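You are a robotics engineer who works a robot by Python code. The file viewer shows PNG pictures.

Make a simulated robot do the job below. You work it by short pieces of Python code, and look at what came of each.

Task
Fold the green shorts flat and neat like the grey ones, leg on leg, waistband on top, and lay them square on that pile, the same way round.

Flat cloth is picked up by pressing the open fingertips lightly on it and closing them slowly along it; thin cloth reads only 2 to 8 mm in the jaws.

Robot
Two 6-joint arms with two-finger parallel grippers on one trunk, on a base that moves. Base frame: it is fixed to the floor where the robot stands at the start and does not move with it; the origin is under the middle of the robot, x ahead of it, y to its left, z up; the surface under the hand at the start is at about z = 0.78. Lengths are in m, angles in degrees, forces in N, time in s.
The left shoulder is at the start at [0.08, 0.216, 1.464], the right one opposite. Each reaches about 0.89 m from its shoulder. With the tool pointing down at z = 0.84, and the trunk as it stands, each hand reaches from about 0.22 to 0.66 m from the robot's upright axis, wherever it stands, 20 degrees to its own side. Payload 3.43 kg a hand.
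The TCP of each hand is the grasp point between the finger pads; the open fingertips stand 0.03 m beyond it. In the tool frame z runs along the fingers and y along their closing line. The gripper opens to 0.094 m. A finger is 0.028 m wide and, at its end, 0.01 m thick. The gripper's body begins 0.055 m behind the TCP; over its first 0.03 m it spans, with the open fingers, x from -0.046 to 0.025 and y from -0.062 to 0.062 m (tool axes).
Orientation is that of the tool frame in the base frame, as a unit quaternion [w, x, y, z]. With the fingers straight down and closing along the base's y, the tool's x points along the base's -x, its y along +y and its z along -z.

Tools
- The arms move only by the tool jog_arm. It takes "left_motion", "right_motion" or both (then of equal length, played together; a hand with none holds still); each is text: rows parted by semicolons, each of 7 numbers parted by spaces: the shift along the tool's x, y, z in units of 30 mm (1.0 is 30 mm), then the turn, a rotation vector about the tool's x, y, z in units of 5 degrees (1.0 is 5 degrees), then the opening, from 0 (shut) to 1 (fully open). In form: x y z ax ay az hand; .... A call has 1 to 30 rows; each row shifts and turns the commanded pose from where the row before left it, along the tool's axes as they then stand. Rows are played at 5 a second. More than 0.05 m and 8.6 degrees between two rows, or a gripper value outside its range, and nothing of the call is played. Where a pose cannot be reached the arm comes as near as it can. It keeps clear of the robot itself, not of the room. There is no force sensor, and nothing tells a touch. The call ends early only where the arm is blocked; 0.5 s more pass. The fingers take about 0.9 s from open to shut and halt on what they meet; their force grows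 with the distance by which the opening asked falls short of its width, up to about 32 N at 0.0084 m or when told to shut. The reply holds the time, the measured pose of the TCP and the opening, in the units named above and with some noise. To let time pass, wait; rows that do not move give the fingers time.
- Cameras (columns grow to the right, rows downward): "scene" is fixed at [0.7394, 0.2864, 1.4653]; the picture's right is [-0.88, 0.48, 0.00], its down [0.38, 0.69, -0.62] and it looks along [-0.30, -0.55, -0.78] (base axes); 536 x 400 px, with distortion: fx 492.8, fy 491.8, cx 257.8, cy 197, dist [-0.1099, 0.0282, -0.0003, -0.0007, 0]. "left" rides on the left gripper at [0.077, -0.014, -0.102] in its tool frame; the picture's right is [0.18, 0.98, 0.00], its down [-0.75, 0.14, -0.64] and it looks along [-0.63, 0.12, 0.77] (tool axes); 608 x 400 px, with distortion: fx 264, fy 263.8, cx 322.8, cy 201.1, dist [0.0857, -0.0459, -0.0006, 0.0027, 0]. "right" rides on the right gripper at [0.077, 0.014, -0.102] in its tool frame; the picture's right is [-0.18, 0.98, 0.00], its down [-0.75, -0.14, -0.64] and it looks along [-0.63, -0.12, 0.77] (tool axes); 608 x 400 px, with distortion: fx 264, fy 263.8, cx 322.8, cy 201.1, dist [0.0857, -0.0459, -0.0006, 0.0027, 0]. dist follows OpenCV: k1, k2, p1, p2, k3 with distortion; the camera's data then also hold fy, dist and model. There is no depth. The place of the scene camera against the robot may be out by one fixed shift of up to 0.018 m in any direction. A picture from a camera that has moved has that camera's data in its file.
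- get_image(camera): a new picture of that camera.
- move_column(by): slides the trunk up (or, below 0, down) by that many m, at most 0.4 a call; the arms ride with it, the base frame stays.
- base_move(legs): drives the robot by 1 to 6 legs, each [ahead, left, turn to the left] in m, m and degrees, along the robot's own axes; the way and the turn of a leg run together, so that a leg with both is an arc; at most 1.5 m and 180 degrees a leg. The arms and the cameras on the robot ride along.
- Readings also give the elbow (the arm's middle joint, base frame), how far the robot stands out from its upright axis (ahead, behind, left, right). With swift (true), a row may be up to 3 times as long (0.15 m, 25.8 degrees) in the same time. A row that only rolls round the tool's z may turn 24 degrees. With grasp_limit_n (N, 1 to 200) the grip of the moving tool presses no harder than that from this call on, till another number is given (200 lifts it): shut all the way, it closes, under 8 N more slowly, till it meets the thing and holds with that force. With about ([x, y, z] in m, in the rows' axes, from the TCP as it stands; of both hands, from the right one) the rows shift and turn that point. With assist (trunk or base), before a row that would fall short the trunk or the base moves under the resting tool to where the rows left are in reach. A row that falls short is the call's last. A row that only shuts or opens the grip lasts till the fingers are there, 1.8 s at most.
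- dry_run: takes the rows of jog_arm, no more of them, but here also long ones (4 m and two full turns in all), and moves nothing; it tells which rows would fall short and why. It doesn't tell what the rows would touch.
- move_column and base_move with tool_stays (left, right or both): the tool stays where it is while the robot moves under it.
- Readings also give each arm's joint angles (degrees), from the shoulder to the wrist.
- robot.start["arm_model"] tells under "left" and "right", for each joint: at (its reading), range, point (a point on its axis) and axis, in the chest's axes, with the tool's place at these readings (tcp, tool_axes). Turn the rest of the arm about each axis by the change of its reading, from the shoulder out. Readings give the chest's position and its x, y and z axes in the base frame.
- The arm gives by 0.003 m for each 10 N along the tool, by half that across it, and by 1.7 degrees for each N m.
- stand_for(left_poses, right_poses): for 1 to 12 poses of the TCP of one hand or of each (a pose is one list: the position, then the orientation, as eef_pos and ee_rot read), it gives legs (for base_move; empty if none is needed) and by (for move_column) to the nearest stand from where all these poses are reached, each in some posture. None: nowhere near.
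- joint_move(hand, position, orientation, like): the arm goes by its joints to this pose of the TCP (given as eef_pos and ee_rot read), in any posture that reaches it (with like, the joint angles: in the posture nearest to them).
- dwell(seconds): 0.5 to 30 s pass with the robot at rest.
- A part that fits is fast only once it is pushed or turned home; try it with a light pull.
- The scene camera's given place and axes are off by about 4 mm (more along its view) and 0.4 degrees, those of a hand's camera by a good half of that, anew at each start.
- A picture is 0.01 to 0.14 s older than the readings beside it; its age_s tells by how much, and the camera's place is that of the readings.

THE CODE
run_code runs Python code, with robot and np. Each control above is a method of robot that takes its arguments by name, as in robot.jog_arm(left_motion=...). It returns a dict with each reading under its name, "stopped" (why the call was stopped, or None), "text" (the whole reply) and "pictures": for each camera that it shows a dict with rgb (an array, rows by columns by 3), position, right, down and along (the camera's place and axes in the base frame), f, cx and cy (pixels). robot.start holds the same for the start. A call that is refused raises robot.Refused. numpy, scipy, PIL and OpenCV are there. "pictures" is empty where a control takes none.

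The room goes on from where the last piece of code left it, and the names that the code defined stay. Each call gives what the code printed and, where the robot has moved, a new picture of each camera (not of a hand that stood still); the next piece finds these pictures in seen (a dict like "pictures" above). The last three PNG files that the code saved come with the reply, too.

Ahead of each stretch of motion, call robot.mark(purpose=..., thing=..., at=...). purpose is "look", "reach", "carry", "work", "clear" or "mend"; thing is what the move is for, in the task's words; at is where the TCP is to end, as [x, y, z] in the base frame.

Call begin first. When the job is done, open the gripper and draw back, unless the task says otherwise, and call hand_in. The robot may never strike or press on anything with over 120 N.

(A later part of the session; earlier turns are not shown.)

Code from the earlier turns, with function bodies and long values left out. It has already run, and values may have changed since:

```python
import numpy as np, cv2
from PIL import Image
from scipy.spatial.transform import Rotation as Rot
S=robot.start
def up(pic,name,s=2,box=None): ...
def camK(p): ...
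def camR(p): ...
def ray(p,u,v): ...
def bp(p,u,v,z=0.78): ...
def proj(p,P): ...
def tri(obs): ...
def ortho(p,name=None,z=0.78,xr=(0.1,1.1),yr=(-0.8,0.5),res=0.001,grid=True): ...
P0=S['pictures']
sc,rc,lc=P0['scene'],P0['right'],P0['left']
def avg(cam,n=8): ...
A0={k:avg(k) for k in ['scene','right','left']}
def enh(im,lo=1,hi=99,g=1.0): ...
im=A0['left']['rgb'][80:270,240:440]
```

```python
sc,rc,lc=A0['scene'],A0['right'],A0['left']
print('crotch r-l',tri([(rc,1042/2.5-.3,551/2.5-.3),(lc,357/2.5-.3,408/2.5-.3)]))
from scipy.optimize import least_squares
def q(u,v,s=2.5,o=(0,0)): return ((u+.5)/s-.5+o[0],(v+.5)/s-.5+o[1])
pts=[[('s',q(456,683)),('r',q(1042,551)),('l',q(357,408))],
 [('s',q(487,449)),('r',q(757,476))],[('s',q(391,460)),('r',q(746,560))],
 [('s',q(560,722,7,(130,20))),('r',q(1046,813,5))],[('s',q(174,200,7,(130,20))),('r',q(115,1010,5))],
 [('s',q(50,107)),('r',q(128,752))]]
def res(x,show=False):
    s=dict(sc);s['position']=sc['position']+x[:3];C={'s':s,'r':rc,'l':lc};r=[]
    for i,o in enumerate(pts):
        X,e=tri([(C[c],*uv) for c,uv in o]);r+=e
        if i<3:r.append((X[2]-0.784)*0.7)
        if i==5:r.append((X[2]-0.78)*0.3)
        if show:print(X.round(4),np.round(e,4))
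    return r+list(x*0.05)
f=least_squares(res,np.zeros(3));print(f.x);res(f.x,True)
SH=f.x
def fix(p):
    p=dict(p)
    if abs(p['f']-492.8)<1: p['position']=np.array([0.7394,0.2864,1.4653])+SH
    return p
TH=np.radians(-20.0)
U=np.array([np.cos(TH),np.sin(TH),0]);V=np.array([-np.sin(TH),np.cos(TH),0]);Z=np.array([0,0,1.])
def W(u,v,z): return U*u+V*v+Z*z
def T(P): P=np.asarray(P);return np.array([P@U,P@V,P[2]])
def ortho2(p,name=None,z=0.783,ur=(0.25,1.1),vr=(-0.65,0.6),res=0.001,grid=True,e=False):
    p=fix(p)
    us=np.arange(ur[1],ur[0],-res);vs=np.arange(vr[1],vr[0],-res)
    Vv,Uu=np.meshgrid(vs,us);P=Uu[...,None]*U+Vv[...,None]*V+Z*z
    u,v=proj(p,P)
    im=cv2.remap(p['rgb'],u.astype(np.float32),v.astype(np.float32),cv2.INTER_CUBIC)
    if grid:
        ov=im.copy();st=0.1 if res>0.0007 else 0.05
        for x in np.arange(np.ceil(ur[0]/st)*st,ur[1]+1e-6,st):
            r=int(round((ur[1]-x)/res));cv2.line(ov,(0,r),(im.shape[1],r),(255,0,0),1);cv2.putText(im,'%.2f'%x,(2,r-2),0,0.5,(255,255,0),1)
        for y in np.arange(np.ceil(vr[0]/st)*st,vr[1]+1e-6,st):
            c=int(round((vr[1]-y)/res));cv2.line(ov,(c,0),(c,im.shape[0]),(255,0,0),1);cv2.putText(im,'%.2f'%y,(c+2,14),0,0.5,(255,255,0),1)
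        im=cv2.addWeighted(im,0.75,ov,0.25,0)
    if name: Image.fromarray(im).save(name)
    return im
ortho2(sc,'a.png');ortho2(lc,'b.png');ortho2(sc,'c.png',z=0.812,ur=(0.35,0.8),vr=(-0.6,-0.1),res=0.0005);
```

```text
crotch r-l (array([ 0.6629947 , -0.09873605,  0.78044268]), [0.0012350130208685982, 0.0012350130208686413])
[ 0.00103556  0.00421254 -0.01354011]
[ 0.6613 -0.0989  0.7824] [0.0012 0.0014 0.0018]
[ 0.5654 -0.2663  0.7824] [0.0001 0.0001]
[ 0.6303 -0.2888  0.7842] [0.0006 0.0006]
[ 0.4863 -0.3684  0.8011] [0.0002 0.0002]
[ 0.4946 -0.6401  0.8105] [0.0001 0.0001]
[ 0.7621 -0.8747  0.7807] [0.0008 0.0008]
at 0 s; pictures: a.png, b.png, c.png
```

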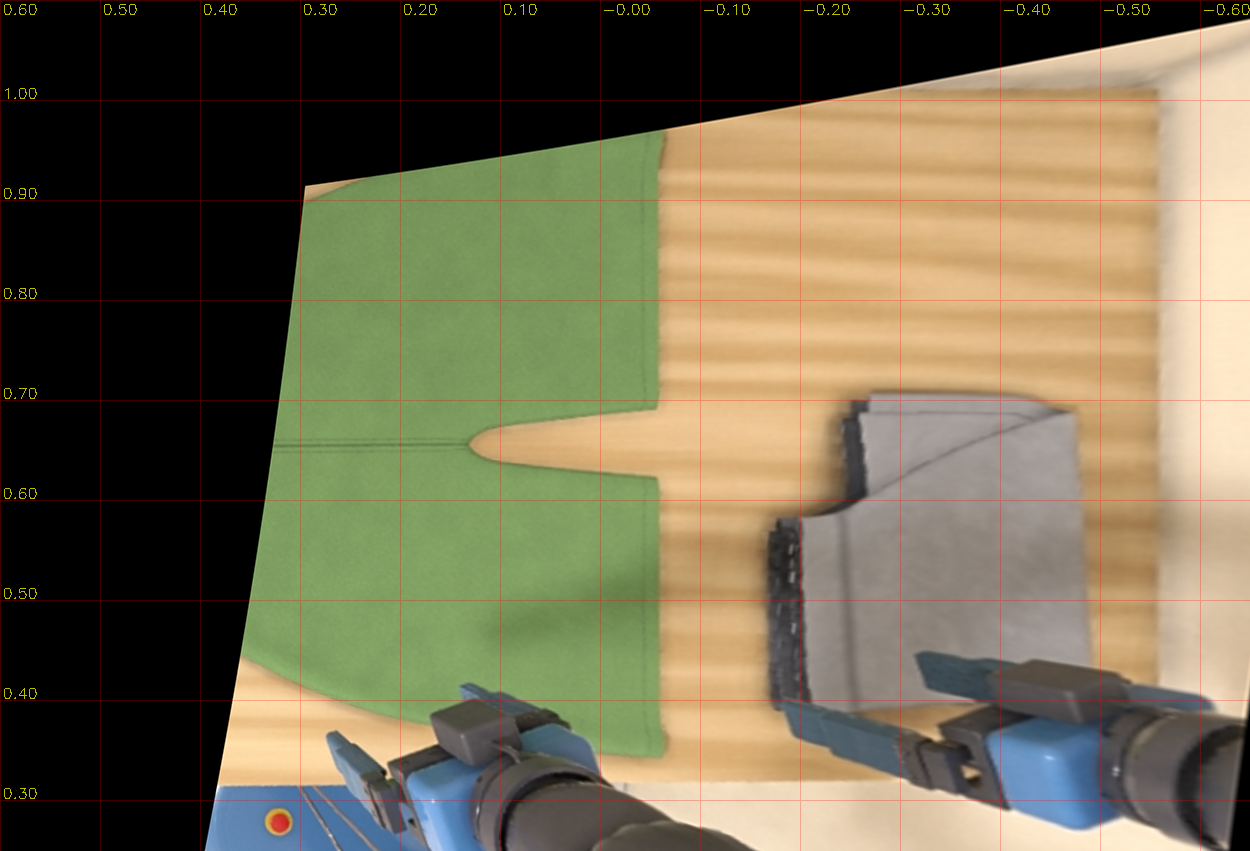

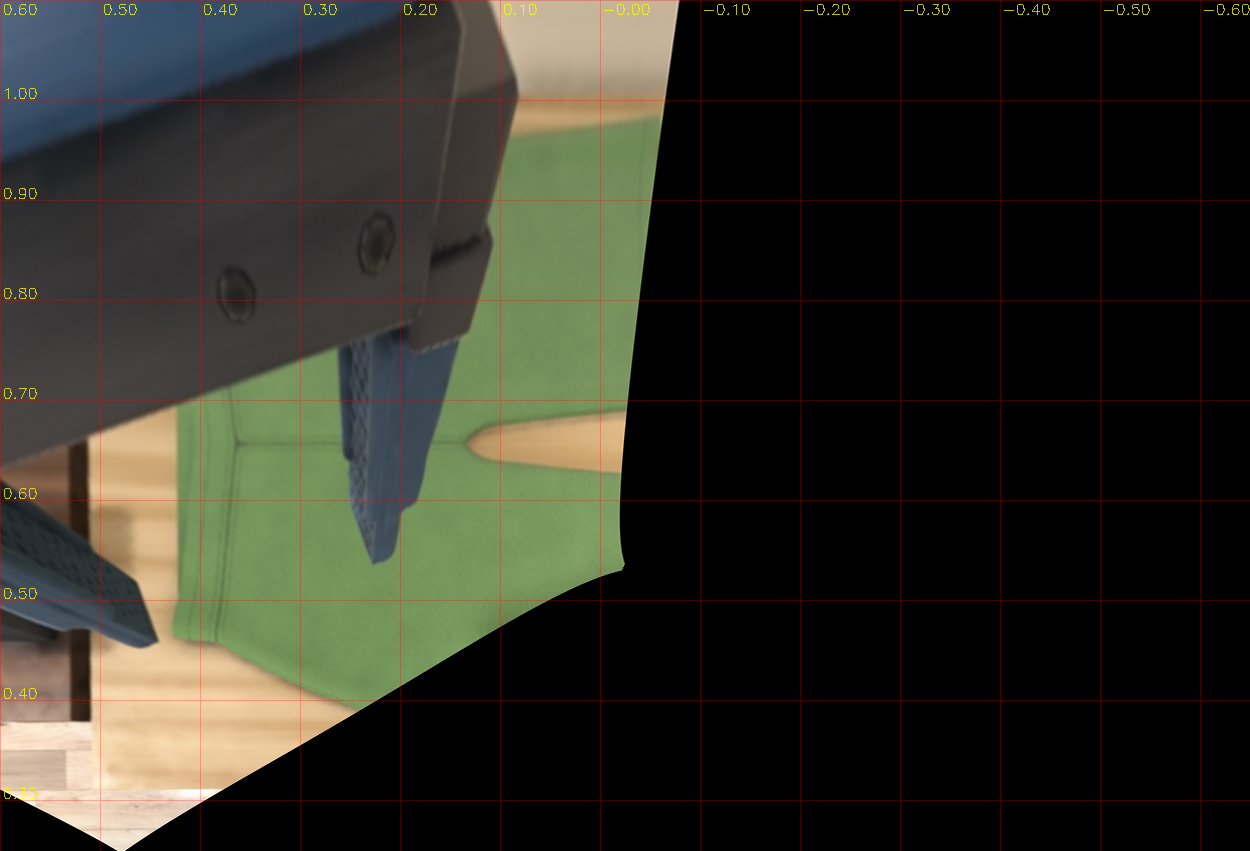

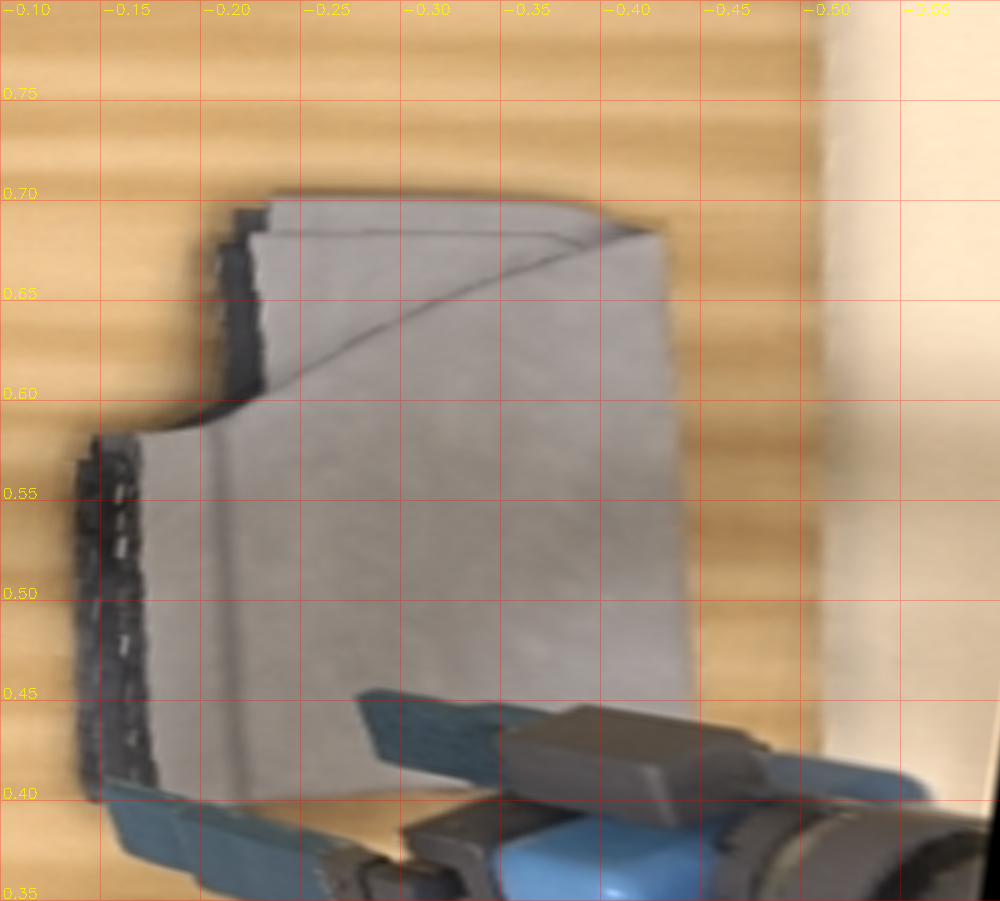

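```python
AM=S['arm_model']
def fk(h,qd):
    m=AM[h];R=np.eye(3);t=np.zeros(3);pts=[]
    for i in range(7):
        a=np.array(m['axis'][i]);p=np.array(m['point'][i]);pts.append(R@p+t)
        if np.linalg.norm(a)<.5: continue
        Ri=Rot.from_rotvec(a/np.linalg.norm(a)*np.radians(qd[i]-m['at'][i])).as_matrix()
        t=t+R@(p-Ri@p);R=R@Ri
    R0=Rot.from_matrix(np.array(m['tool_axes']).T).as_matrix()
    return R@np.array(m['tcp'])+t,R@R0,pts
IDX=[0,1,3,4,5,6]
def ik(h,P,R,stand,q0=None):
    # stand=(u,v,heading rel. table deg,chest z)
    Rb=Rot.from_euler('z',np.radians(stand[2])+TH).as_matrix();o=W(stand[0],stand[1],stand[3])
    Pl=Rb.T@(P-o);Rl=Rb.T@R;m=AM[h]
    lo=np.array(m['range'])[IDX,0];hi=np.array(m['range'])[IDX,1]
    def full(x): q=np.zeros(7);q[IDX]=x;return q
    def r(x):
        p,Rr,_=fk(h,full(x));return np.r_[(p-Pl),0.1*Rot.from_matrix(Rr.T@Rl).as_rotvec()]
    x0=np.clip(np.array(q0 if q0 is not None else m['at'],float)[IDX],lo+.01,hi-.01)
    s=least_squares(r,x0,bounds=(lo,hi),x_scale=50);q=full(s.x);_,_,pts=fk(h,q)
    return q,np.linalg.norm(s.fun[:3]),np.degrees(np.linalg.norm(s.fun[3:])*10),[T(Rb@p+o) for p in pts]
RD=np.diag([-1.,1,-1])
def ori(yaw=0,tu=0,tv=0):
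    # yaw about up, rel. table; tu: fingers lean to +u ; tv: fingers lean to +v
    return (Rot.from_rotvec(U*np.radians(tv))*Rot.from_rotvec(-V*np.radians(tu))*Rot.from_euler('z',np.radians(yaw)+TH)).as_matrix()@RD
def quat(R): x=Rot.from_matrix(R).as_quat();return [float(x[3]),*map(float,x[:3])]
def q2R(q): return Rot.from_quat([q[1],q[2],q[3],q[0]]).as_matrix()
def pose(P,R): return [*map(float,P),*quat(R)]
print(ori(0,30)[:,2]@U, ori(0,0,30)[:,2]@V)
r=robot.stand_for(left_poses=[pose(W(0.48,0.40,0.81),ori(-90)),pose(W(0.83,0.40,0.82),ori(-90))],right_poses=[pose(W(0.37,-0.03,0.81),ori(90)),pose(W(0.94,-0.03,0.82),ori(90))])
print(r['text'])
for z in [0.1,0.15,0.2,0.25,0.3]:
    print(z,[bp(fix(sc),*uv,z)[:2].round(3) for uv in [(480,283),(457,352),(520,370),(480,399),(435,226),(535,280)]])
im=A0['scene']['rgb'][150:400,380:536]
Image.fromarray(cv2.resize(enh(im,g=0.8),None,fx=4,fy=4,interpolation=cv2.INTER_LANCZOS4)).save('a.png')
im=A0['left']['rgb'][0:400,350:608]
Image.fromarray(cv2.resize(enh(im,g=0.8),None,fx=3,fy=3,interpolation=cv2.INTER_LANCZOS4)).save('b.png')
```

```text
0.5000000000000002 0.5000000000000002
legs: None
by: None
0.1 [array([-0.223, -0.012]), array([-0.003,  0.122]), array([-0.126,  0.256]), array([0.032, 0.257]), array([-0.242, -0.253]), array([-0.39 ,  0.071])]
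0.15 [array([-0.187, -0.001]), array([0.024, 0.128]), array([-0.094,  0.257]), array([0.058, 0.258]), array([-0.206, -0.233]), array([-0.348,  0.079])]
0.2 [array([-0.151,  0.01 ]), array([0.052, 0.134]), array([-0.062,  0.259]), array([0.084, 0.259]), array([-0.17 , -0.213]), array([-0.306,  0.087])]
0.25 [array([-0.116,  0.021]), array([0.079, 0.14 ]), array([-0.03,  0.26]), array([0.11 , 0.261]), array([-0.133, -0.193]), array([-0.264,  0.095])]
0.3 [array([-0.08 ,  0.032]), array([0.107, 0.147]), array([0.002, 0.261]), array([0.136, 0.262]), array([-0.097, -0.172]), array([-0.222,  0.103])]
at 0 s; pictures: scene, a.png, b.png
```

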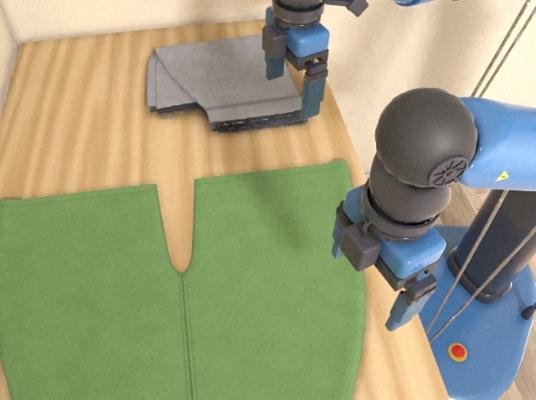

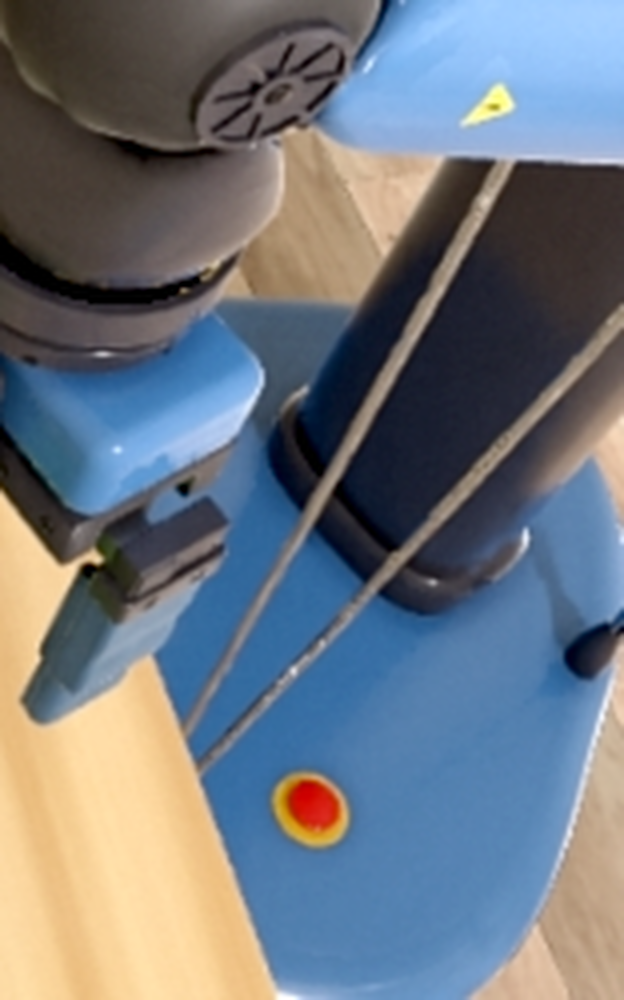

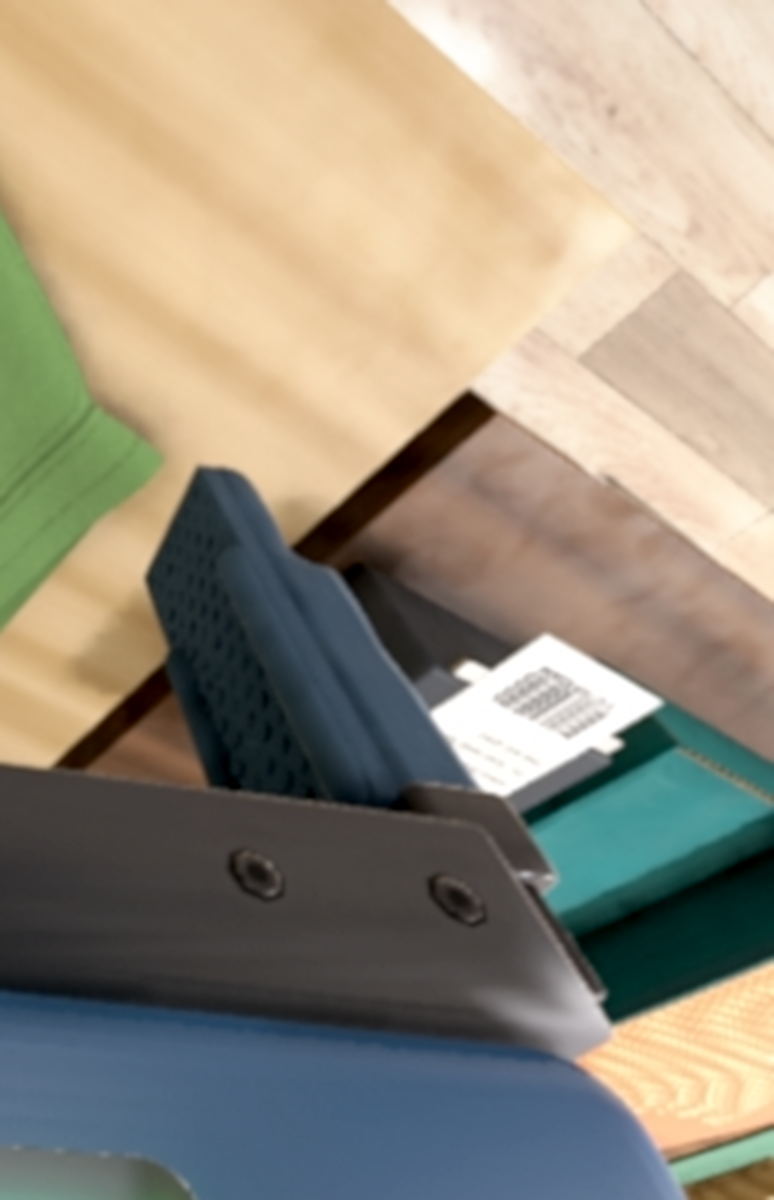

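```python
for uL,uR in [(0.83,0.94),(0.75,0.86),(0.70,0.80),(0.48,0.37)]:
    r=robot.stand_for(left_poses=[pose(W(uL,0.40,0.82),ori(0))],right_poses=[pose(W(uR,-0.03,0.82),ori(0))])
    print(uL,uR,r['text'].replace('\n',' '))
for cz in [1.15,1.2,1.25,1.3,1.35,1.4,1.46]:
    s=''
    for z in [0.81,0.95,1.1]:
        ok=[]
        for u in np.arange(0.1,0.85,0.02):
            qq,e,a,pts=ik('right',W(u,-0.216,z),ori(0),(0,0,0,cz))
            if e<0.001 and a<0.5: ok.append(u)
        s+=' z%.2f: %s'%(z,(round(min(ok),2),round(max(ok),2)) if ok else None)
    print(cz,s)
```

```text
0.83 0.94 legs: None by: None
0.75 0.86 legs: [[0.225, 0.075, 0.0], [0.0, 0.0, -15.0]] by: -0.2
0.7 0.8 legs: [[0.225, 0.075, 0.0], [0.0, 0.0, -15.0]] by: -0.2
0.48 0.37 legs: [[0.075, 0.0, 0.0]] by: -0.1
1.15  z0.81: (np.float64(0.66), np.float64(0.74)) z0.95: (np.float64(0.74), np.float64(0.76)) z1.10: None
1.2  z0.81: (np.float64(0.62), np.float64(0.74)) z0.95: (np.float64(0.72), np.float64(0.76)) z1.10: None
1.25  z0.81: (np.float64(0.22), np.float64(0.72)) z0.95: (np.float64(0.7), np.float64(0.74)) z1.10: (np.float64(0.76), np.float64(0.76))
1.3  z0.81: (np.float64(0.1), np.float64(0.7)) z0.95: (np.float64(0.66), np.float64(0.74)) z1.10: (np.float64(0.74), np.float64(0.76))
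1.35  z0.81: (np.float64(0.1), np.float64(0.66)) z0.95: (np.float64(0.6), np.float64(0.72)) z1.10: (np.float64(0.72), np.float64(0.76))
1.4  z0.81: (np.float64(0.1), np.float64(0.64)) z0.95: (np.float64(0.2), np.float64(0.72)) z1.10: (np.float64(0.7), np.float64(0.74))
1.46  z0.81: (np.float64(0.1), np.float64(0.6)) z0.95: (np.float64(0.1), np.float64(0.68)) z1.10: (np.float64(0.64), np.float64(0.74))
at 0 s; pictures: scene
```

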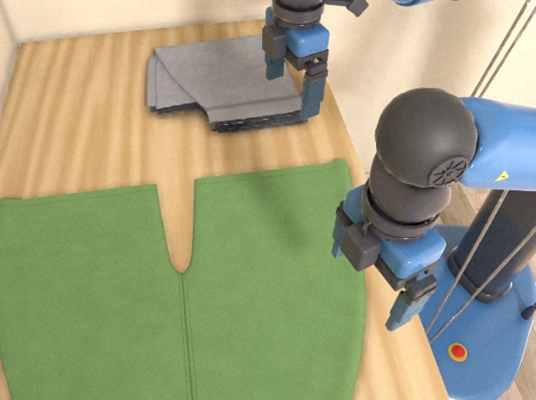

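```python
def sf(L,R_):
    kw={}
    if L: kw['left_poses']=L
    if R_: kw['right_poses']=R_
    r=robot.stand_for(**kw)
    if r['legs'] is None: return None
    x,y,h=robot.start['robot x, y, heading'];return r['legs'],r['by']
for uR in [0.88,0.90,0.92,0.94]:
    for tu in [0,15,30]:
        print(uR,tu,sf([pose(W(uR-0.11,0.40,0.82),ori(0,tu))],[pose(W(uR,-0.03,0.82),ori(0,tu))]), '| R only',sf(None,[pose(W(uR,-0.03,0.82),ori(0,tu))]))
```

```text
0.88 0 ([[0.225, 0.075, 0.0], [0.0, 0.0, -15.0]], -0.2) | R only ([[0.15, -0.075, 0.0], [0.0, 0.0, 60.0]], -0.2)
0.88 15 ([[0.225, 0.075, 0.0], [0.0, 0.0, -15.0]], -0.3) | R only ([[0.15, -0.075, 0.0]], -0.3)
0.88 30 ([[0.15, 0.0, 0.0]], -0.4) | R only ([[0.15, 0.0, 0.0]], -0.3)
0.9 0 None | R only ([[0.15, -0.075, 0.0], [0.0, 0.0, 60.0]], -0.2)
0.9 15 ([[0.225, 0.075, 0.0], [0.0, 0.0, -15.0]], -0.3) | R only ([[0.15, 0.0, 0.0], [0.0, 0.0, 15.0]], -0.3)
0.9 30 ([[0.15, -0.075, 0.0]], -0.4) | R only ([[0.15, 0.0, 0.0]], -0.3)
0.92 0 None | R only ([[0.15, 0.0, 0.0], [0.0, 0.0, 15.0]], -0.3)
0.92 15 ([[0.225, 0.075, 0.0], [0.0, 0.0, -15.0]], -0.3) | R only ([[0.15, 0.0, 0.0], [0.0, 0.0, 15.0]], -0.3)
0.92 30 ([[0.225, 0.075, 0.0], [0.0, 0.0, -15.0]], -0.4) | R only ([[0.15, 0.0, 0.0]], -0.4)
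0.94 0 None | R only ([[0.15, 0.0, 0.0], [0.0, 0.0, 30.0]], -0.3)
0.94 15 ([[0.225, 0.075, 0.0], [0.0, 0.0, -15.0]], -0.3) | R only ([[0.15, 0.0, 0.0], [0.0, 0.0, 30.0]], -0.3)
0.94 30 ([[0.225, 0.075, 0.0], [0.0, 0.0, -15.0]], -0.4) | R only ([[0.15, -0.075, 0.0]], -0.4)
at 0 s; pictures: scene
```

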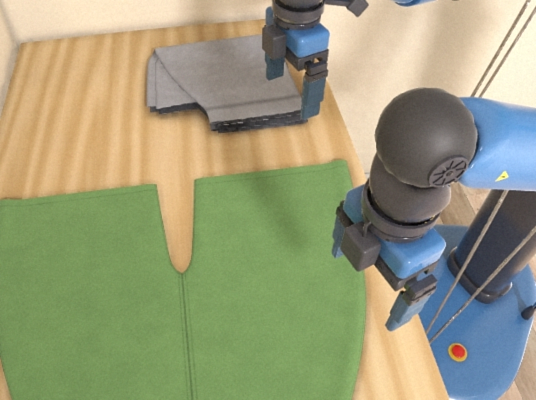

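```python
UC=0.657
def foldpath(u0,v,n=16,pu=1.4,pd=1.2,hf=0.93,zend=0.012):
    Rr=UC-u0;out=[]
    for s in np.linspace(-1,1,n+1):
        p=pu if s<0 else pd
        h=hf*Rr*(1-abs(s)**p)**(1/p)+zend*(s+1)/2
        out.append((UC+s*Rr,v,0.81+h))
    return out
def mintilt(h,uvz,yaw,stand,q0=None):
    for tu in range(0,61,5):
        qq,e,a,pts=ik(h,W(*uvz),ori(yaw,tu),stand,q0)
        if e<0.001 and a<0.5 and qq[5]>-113 and qq[3]>12: return tu,qq,pts
    return None,qq,pts
for stand in [(0.17,0.08,15,1.28),(0.175,0.11,14,1.30),(0.175,0.10,14,1.26)]:
    print(stand)
    for h,pa in [('right',foldpath(0.392,-0.025,10)),('left',foldpath(0.504,0.385,10))]:
        pa[0]=(pa[0][0]-0.025,pa[0][1],0.81)
        o=[mintilt(h,p,90,stand) for p in pa]
        print(' ',h,[x[0] for x in o],o[0][1].round(0),o[-1][1].round(0),'elbow',o[0][2][3].round(2),'min elbow z',min(x[2][3][2] for x in o).round(2))
```

```text
(0.17, 0.08, 15, 1.28)
  right [0, 55, None, None, None, None, 40, 30, 20, 0, 0] [ -37.  -42.    0.  144.    0. -102.  -38.] [  7.  53.   0.  32.  -0. -85. -82.] elbow [ 0.17 -0.28  0.99] min elbow z 0.92
  left [5, 15, 20, 25, 25, 25, 20, 10, 0, 0, 0] [   1.  -10.    0.  124.    1. -110.   75.] [ -8.  52.   0.  33.  -0. -86.  83.] elbow [0.17 0.3  0.92] min elbow z 0.92
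(0.175, 0.11, 14, 1.3)
  right [0, 50, None, None, None, None, 40, 30, 15, 0, 0] [-27. -46.   0. 142.   0. -95. -49.] [  9.  53.   0.  28.  -0. -81. -85.] elbow [ 0.13 -0.24  1.02] min elbow z 0.94
  left [0, 10, 15, 20, 20, 25, 15, 10, 0, 0, 0] [  -5.  -10.    0.  121.   -0. -111.   81.] [-10.  49.   0.  36.   0. -85.  86.] elbow [0.17 0.33 0.94] min elbow z 0.94
(0.175, 0.1, 14, 1.26)
  right [25, None, None, None, None, None, 45, 35, 25, 5, 0] [ -96.  -49.    0.  146.  -24. -105.   16.] [  8.  50.   0.  41.  -0. -91. -84.] elbow [ 0.39 -0.32  1.  ] min elbow z 0.9
  left [10, 20, 25, 25, 30, 30, 25, 15, 5, 0, 0] [  -1.  -14.    0.  131.    2. -108.   78.] [ -9.  48.   0.  46.   0. -94.  85.] elbow [0.15 0.32 0.9 ] min elbow z 0.9
at 0 s; pictures: none, as the robot has not moved
```

```python
LAST=S
def keep(r):
    global LAST
    LAST=r;return r
def standnow(r=None):
    r=r or LAST;x,y,h=r['robot x, y, heading'];t=T([x,y,0]);return (t[0],t[1],h-np.degrees(TH),r['chest position'][2])
def show(r=None):
    r=r or LAST
    print('t',r['time_s'],'stopped',r['stopped'],'stand',np.round(standnow(r),3))
    for h in ['left','right']:
        if h+'_eef_pos' in r:
            Rm=q2R(r[h+'_ee_rot'])
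            print(' ',h,T(r[h+'_eef_pos']).round(4),'open',r[h+'_opening'],'z',T(Rm[:,2]).round(3),'x',T(Rm[:,0]).round(2),r[h+'_joint angles'])
robot.mark(purpose='reach',thing='green shorts',at=list(W(0.635,0.347,0.992)))
r=keep(robot.base_move(legs=[[0.204,0.046,-6.0]]))
print(r['text']);show()
```

```text
time_s: 2.6
left_eef_pos: [0.7198, 0.0989, 0.9928]
left_ee_rot: [0.0, 0.053, 0.999, 0.0]
left_opening: 0.0939
left_joint angles: [-12.9, 14.2, 0.0, 96.2, 0.0, -110.4, 12.9]
left_elbow: [0.427, 0.2, 1.121]
right_eef_pos: [0.5933, -0.2148, 0.9923]
right_ee_rot: [0.0, 0.053, 0.999, 0.0]
right_opening: 0.0939
right_joint angles: [-1.6, -1.5, 0.0, 115.8, 0.0, -114.3, 1.6]
right_elbow: [0.291, -0.19, 1.1]
trunk travel left (down, up): [-0.795, 0.045]
robot x, y, heading: [0.2051, 0.0345, -6.2]
stands out: [0.55, 0.39, 0.34, 0.34]
chest position: [0.205, 0.034, 1.4634]
chest axes: [[0.9944, -0.106, 0.0013], [0.106, 0.9944, 0.0007], [-0.0013, -0.0005, 1.0]]
t 2.6 stopped None stand [ 0.181  0.103 13.8    1.463]
  left [0.6426 0.3391 0.9928] open 0.0939 z [ 0.  0. -1.] x [-0.97 -0.24  0.  ] [-12.9, 14.2, 0.0, 96.2, 0.0, -110.4, 12.9]
  right [0.631  0.0011 0.9923] open 0.0939 z [ 0.  0. -1.] x [-0.97 -0.24  0.  ] [-1.6, -1.5, 0.0, 115.8, 0.0, -114.3, 1.6]
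at 3 s; pictures: scene, right, left
```

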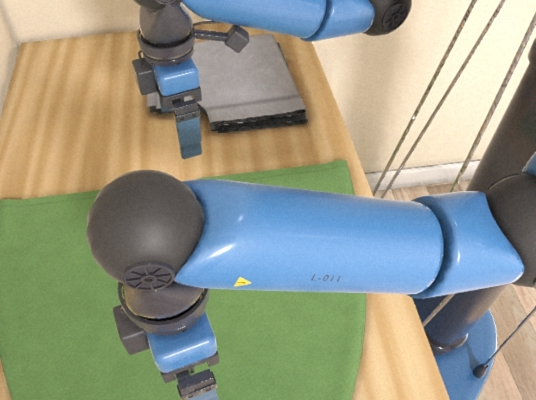

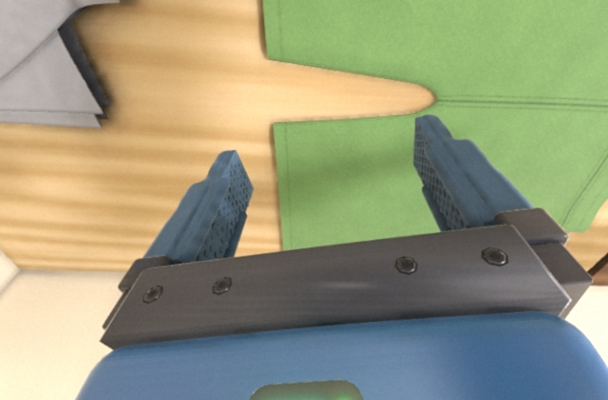

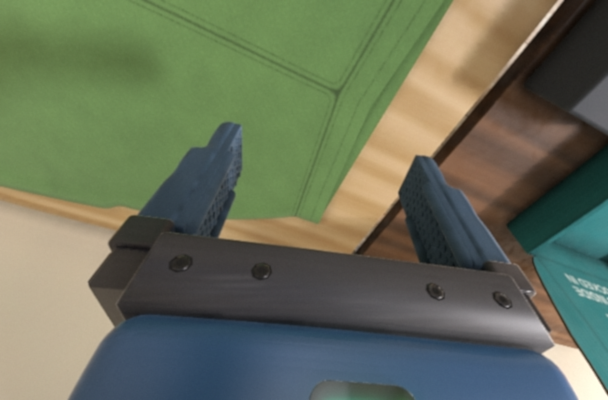

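```python
A1={k:avg(k,6) for k in ['scene','right','left']}
ortho2(A1['left'],'a.png',ur=(0.5,1.1),vr=(-0.1,0.65),res=0.0006)
ortho2(A1['right'],'b.png',ur=(0.5,1.1),vr=(-0.35,0.45),res=0.0006)
ortho2(A1['scene'],'c.png',z=0.808,ur=(0.33,0.8),vr=(-0.55,-0.1),res=0.0005);
# photometric plane-height check between the two left views and the two right views
def zscan(pa,pb,ur,vr,zs):
    out=[]
    for z in zs:
        a=cv2.cvtColor(ortho2(pa,z=z,ur=ur,vr=vr,res=0.0005,grid=False),cv2.COLOR_RGB2LAB)[...,1].astype(np.float32)
        b=cv2.cvtColor(ortho2(pb,z=z,ur=ur,vr=vr,res=0.0005,grid=False),cv2.COLOR_RGB2LAB)[...,1].astype(np.float32)
        out.append(np.corrcoef(a.ravel(),b.ravel())[0,1])
    return np.round(out,4)
zs=np.arange(0.774,0.792,0.002);print(zs)
print(zscan(A0['right'],A1['right'],(0.60,0.72),(-0.075,-0.01),zs))
print(zscan(A0['left'],A1['right'],(0.62,0.69),(0.03,0.145),zs))
print(zscan(A0['left'],A1['left'],(0.58,0.68),(0.40,0.45),zs))
```

```text
[0.774 0.776 0.778 0.78  0.782 0.784 0.786 0.788 0.79  0.792]
[0.9113 0.9413 0.9663 0.9844 0.9936 0.993  0.9826 0.9636 0.9375 0.9064]
[0.7341 0.7884 0.8421 0.8881 0.9184 0.9269 0.9111 0.874  0.8215 0.7588]
[0.9911 0.9939 0.9955 0.9956 0.9944 0.9917 0.9876 0.9819 0.9746 0.9653]
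at 3 s; pictures: a.png, b.png, c.png
```

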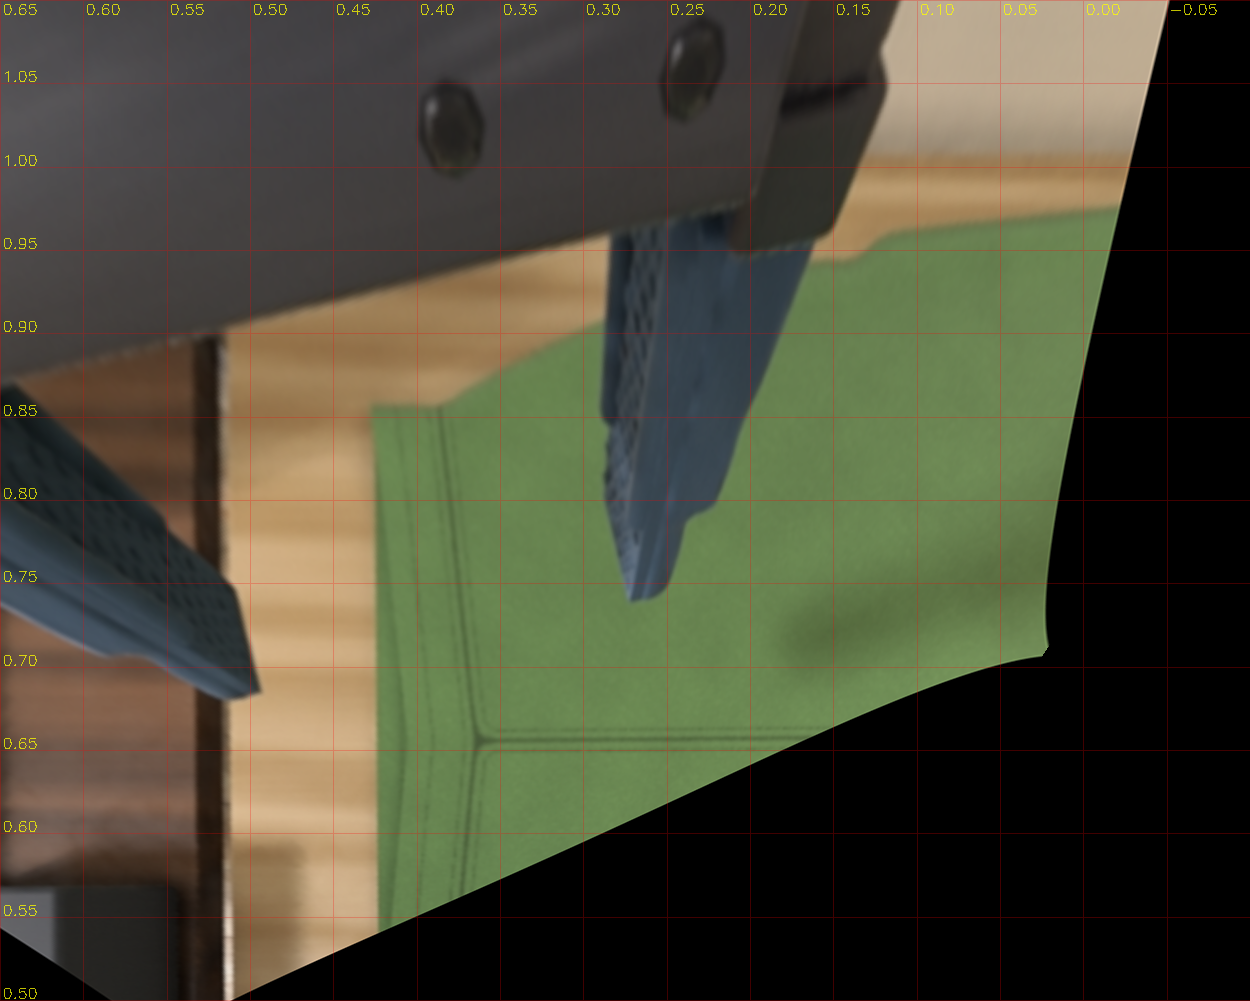

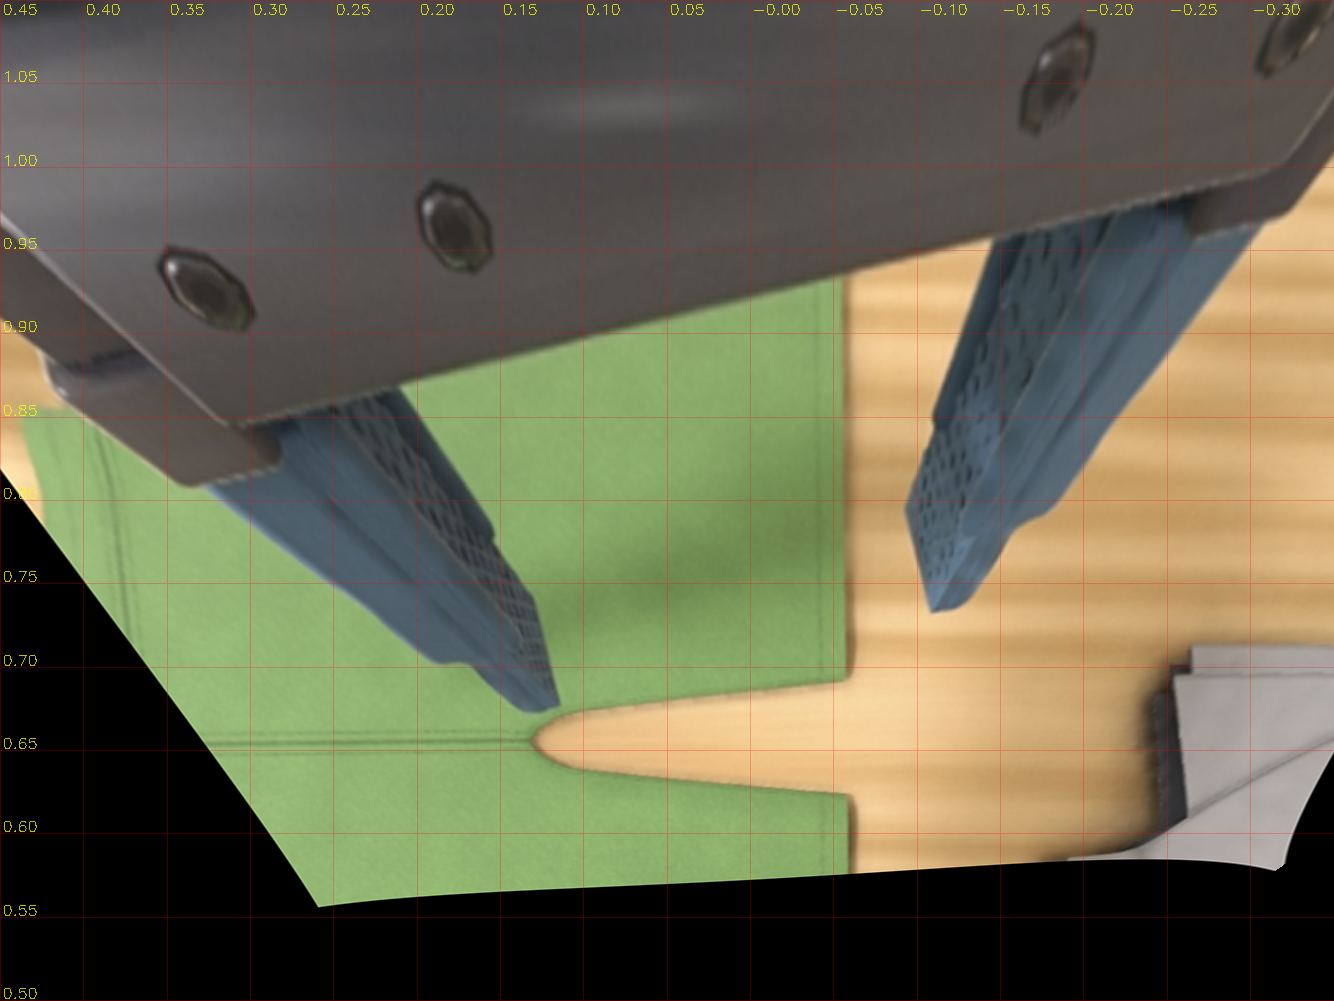

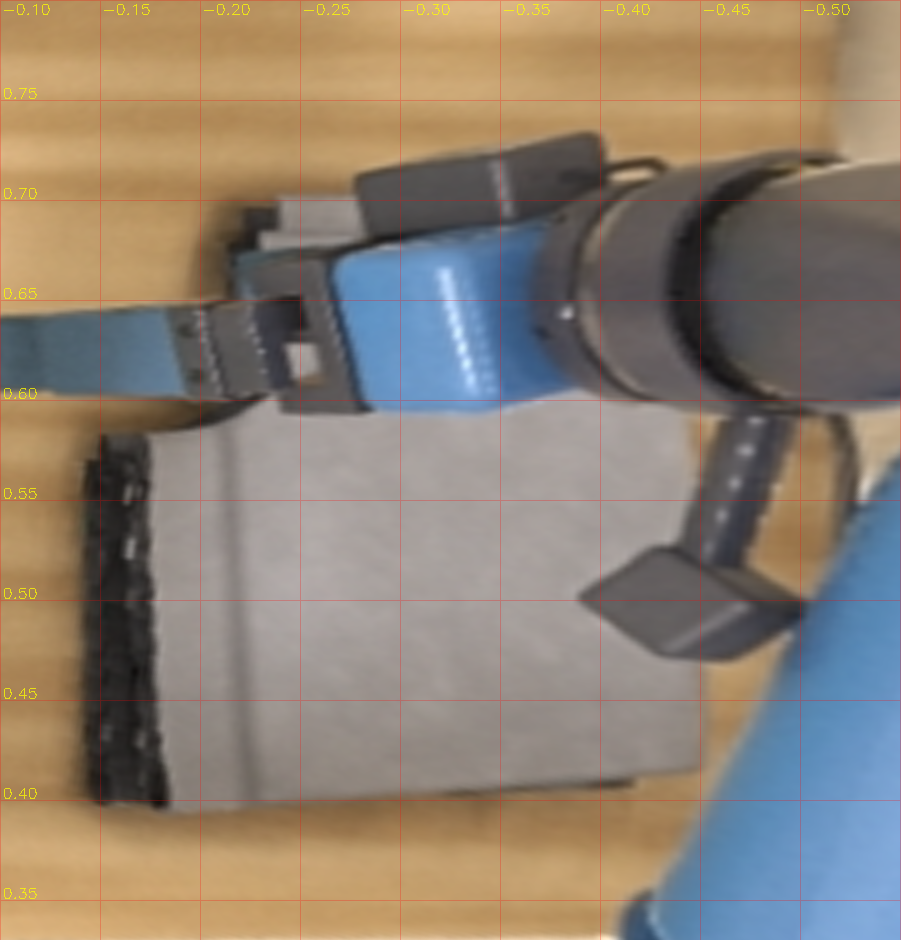

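```python
from scipy.spatial.transform import Slerp
CMD={}
def sync(r=None,hands=('left','right')):
    r=r or LAST
    for h in hands:
        g=CMD[h][2] if h in CMD else r[h+'_opening']
        CMD[h]=(np.array(r[h+'_eef_pos']),q2R(r[h+'_ee_rot']),g)
def rows(h,seq):
    P,R,g=CMD[h];out=[]
    for P2,R2,g2 in seq:
        d=R.T@(P2-P)/0.03;a=np.degrees(Rot.from_matrix(R.T@R2).as_rotvec())/5
        out.append(' '.join('%.4f'%x for x in [*d,*a,np.clip(g2/0.094,0,1)]));P,R=P2,R2
    return '; '.join(out)
def seg(a,b,n,ease=False):
    sl=Slerp([0,1],Rot.from_matrix([a[1],b[1]]));o=[]
    for i in range(1,n+1):
        s=i/n
        if ease: s=0.5*s+0.5*(3*s*s-2*s**3)
        o.append((a[0]+(b[0]-a[0])*s,sl(s).as_matrix(),a[2]+(b[2]-a[2])*s))
    return o
def K(u,v,z,yaw=0,tu=0,tv=0,g=0.0): return (W(u,v,z),ori(yaw,tu,tv),g)
def dry(L=None,R=None):
    kw={}
    if L: kw['left_motion']=rows('left',L)
    if R: kw['right_motion']=rows('right',R)
    r=robot.dry_run(**kw);print(r['text']);return r
def go(L=None,R=None,**kw):
    if L: kw['left_motion']=rows('left',L)
    if R: kw['right_motion']=rows('right',R)
    r=keep(robot.jog_arm(**kw))
    if L: CMD['left']=L[-1]
    if R: CMD['right']=R[-1]
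    show(r)
    for h in CMD:
        if h+'_eef_pos' in r: print('  err',h,(T(r[h+'_eef_pos'])-T(CMD[h][0])).round(4))
    if r['stopped']: print(r['text'])
    return r
sync()
Lq=seg(CMD['left'],K(0.478,0.39,0.86,97,g=0.056),12,True)
Rq=seg(CMD['right'],K(0.366,-0.025,0.86,93,g=0.056),12,True)
dry(Lq+seg(Lq[-1],K(0.478,0.39,0.81,97,g=0.056),2),Rq+seg(Rq[-1],K(0.366,-0.025,0.81,93,g=0.056),2));
```

```text
every row is in reach
at 3 s; pictures: scene
```

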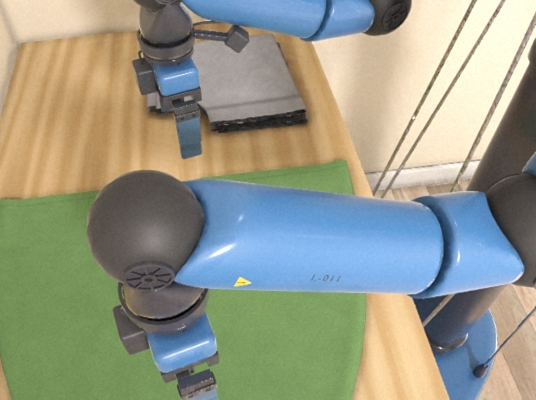

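```python
Lq=seg(CMD['left'],K(0.478,0.39,0.85,82,g=0.056),12,True)
Rq=seg(CMD['right'],K(0.366,-0.025,0.85,85,g=0.056),12,True)
robot.mark(purpose='reach',thing='green shorts',at=list(W(0.366,-0.025,0.811)))
go(Lq,Rq)
A2={k:avg(k,4) for k in ['scene','right','left']}
ortho2(A2['left'],'a.png',ur=(0.33,0.63),vr=(0.25,0.55),res=0.0003)
ortho2(A2['right'],'b.png',ur=(0.25,0.55),vr=(-0.15,0.15),res=0.0003);
```

```text
t 6.0 stopped None stand [ 0.181  0.103 13.8    1.463]
  left [0.4791 0.3902 0.8494] open 0.0561 z [ 0.    -0.003 -1.   ] x [-0.14 -0.99  0.  ] [-1.6, -12.0, 0.0, 100.2, 0.2, -88.3, 69.7]
  right [ 0.3666 -0.0245  0.8499] open 0.0561 z [ 0.003  0.    -1.   ] x [-0.09 -1.   -0.  ] [-35.2, -42.2, 0.0, 117.7, -0.1, -75.4, -35.6]
  err left [ 0.0011  0.0002 -0.0006]
  err right [ 0.0006  0.0005 -0.0001]
at 6 s; pictures: scene, right, left, a.png, b.png
```

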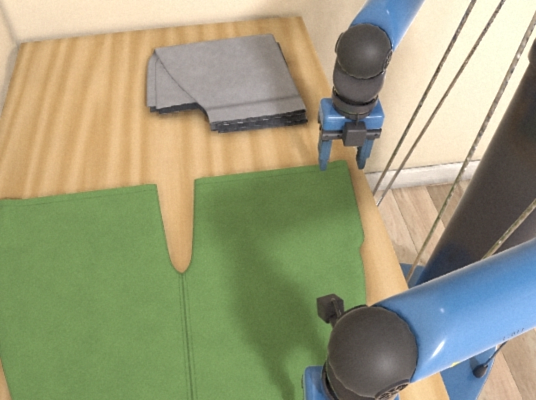

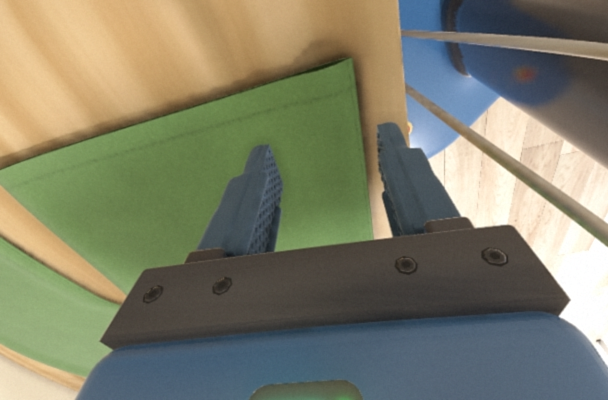

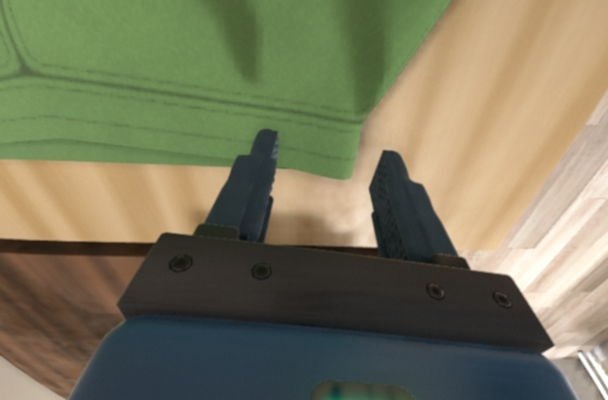

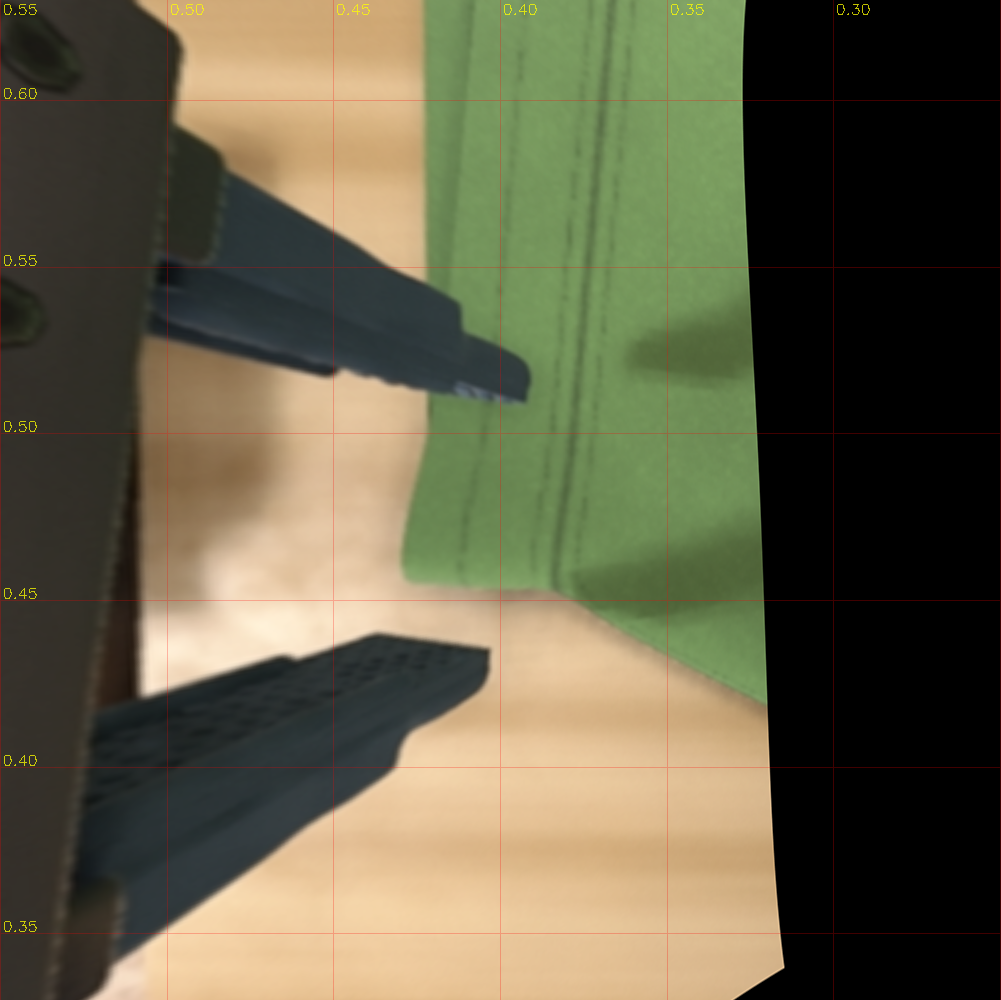

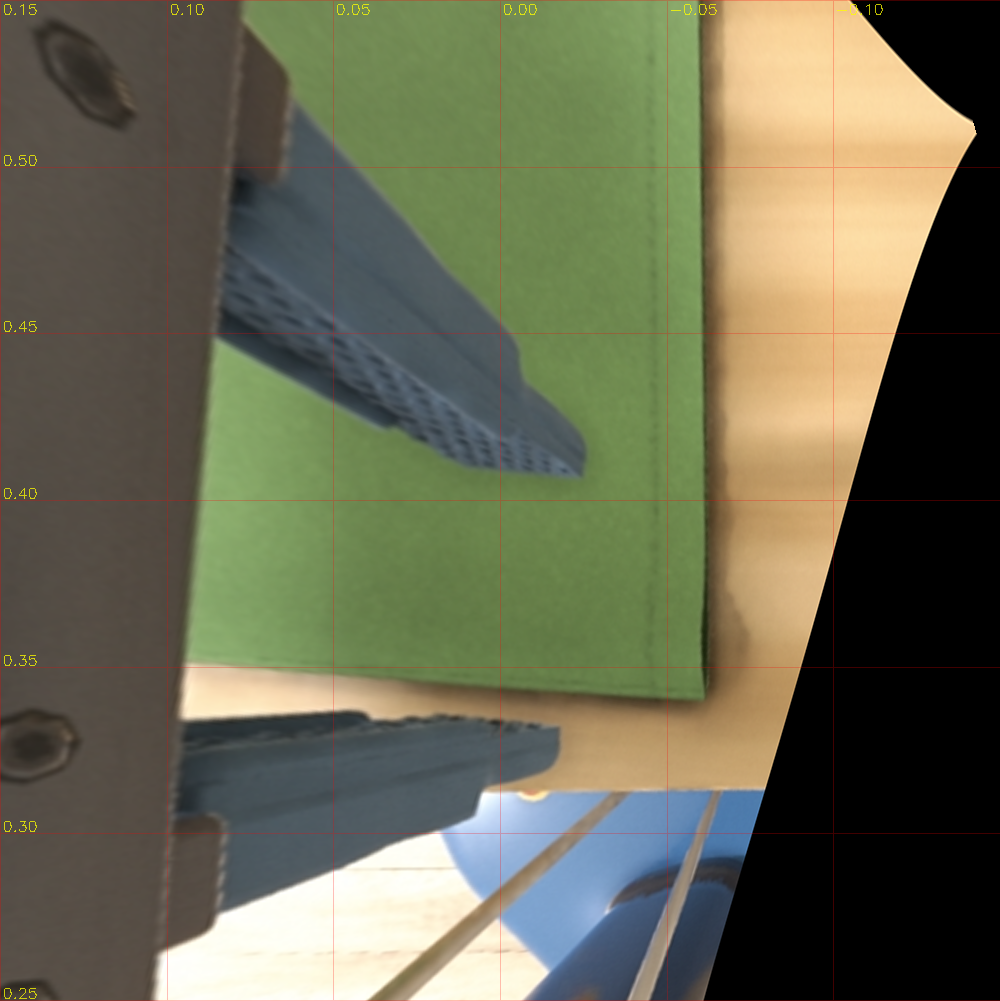

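```python
Lq=seg(CMD['left'],K(0.474,0.394,0.818,84,g=0.056),2)+[K(0.474,0.394,0.8135,84,g=0.056),K(0.474,0.394,0.811,84,g=0.056)]
Rq=seg(CMD['right'],K(0.3625,-0.027,0.818,86,g=0.056),2)+[K(0.3625,-0.027,0.8135,86,g=0.056),K(0.3625,-0.027,0.811,86,g=0.056)]
go(Lq,Rq)
def zoom(cam,name,box=(170,40,480,270),s=4,n=4,g=1.0):
    p=avg(cam,n);im=p['rgb'][box[1]:box[3],box[0]:box[2]]
    Image.fromarray(cv2.resize(enh(im,0.5,99.5,g),None,fx=s,fy=s,interpolation=cv2.INTER_CUBIC)).save(name);return p
zoom('left','a.png');zoom('right','b.png');
```

```text
t 7.1 stopped None stand [ 0.181  0.103 13.8    1.464]
  left [0.4752 0.3948 0.8129] open 0.0561 z [ 0.005 -0.004 -1.   ] x [-0.11 -0.99  0.  ] [-0.4, -11.2, 0.0, 92.7, 0.3, -81.4, 70.4]
  right [ 0.3628 -0.0258  0.8119] open 0.0561 z [ 0.006  0.001 -1.   ] x [-0.07 -1.   -0.  ] [-36.5, -40.1, 0.0, 109.6, -0.2, -69.3, -35.2]
  err left [0.0012 0.0008 0.0019]
  err right [0.0003 0.0012 0.0009]
at 7 s; pictures: scene, right, left, a.png, b.png
```

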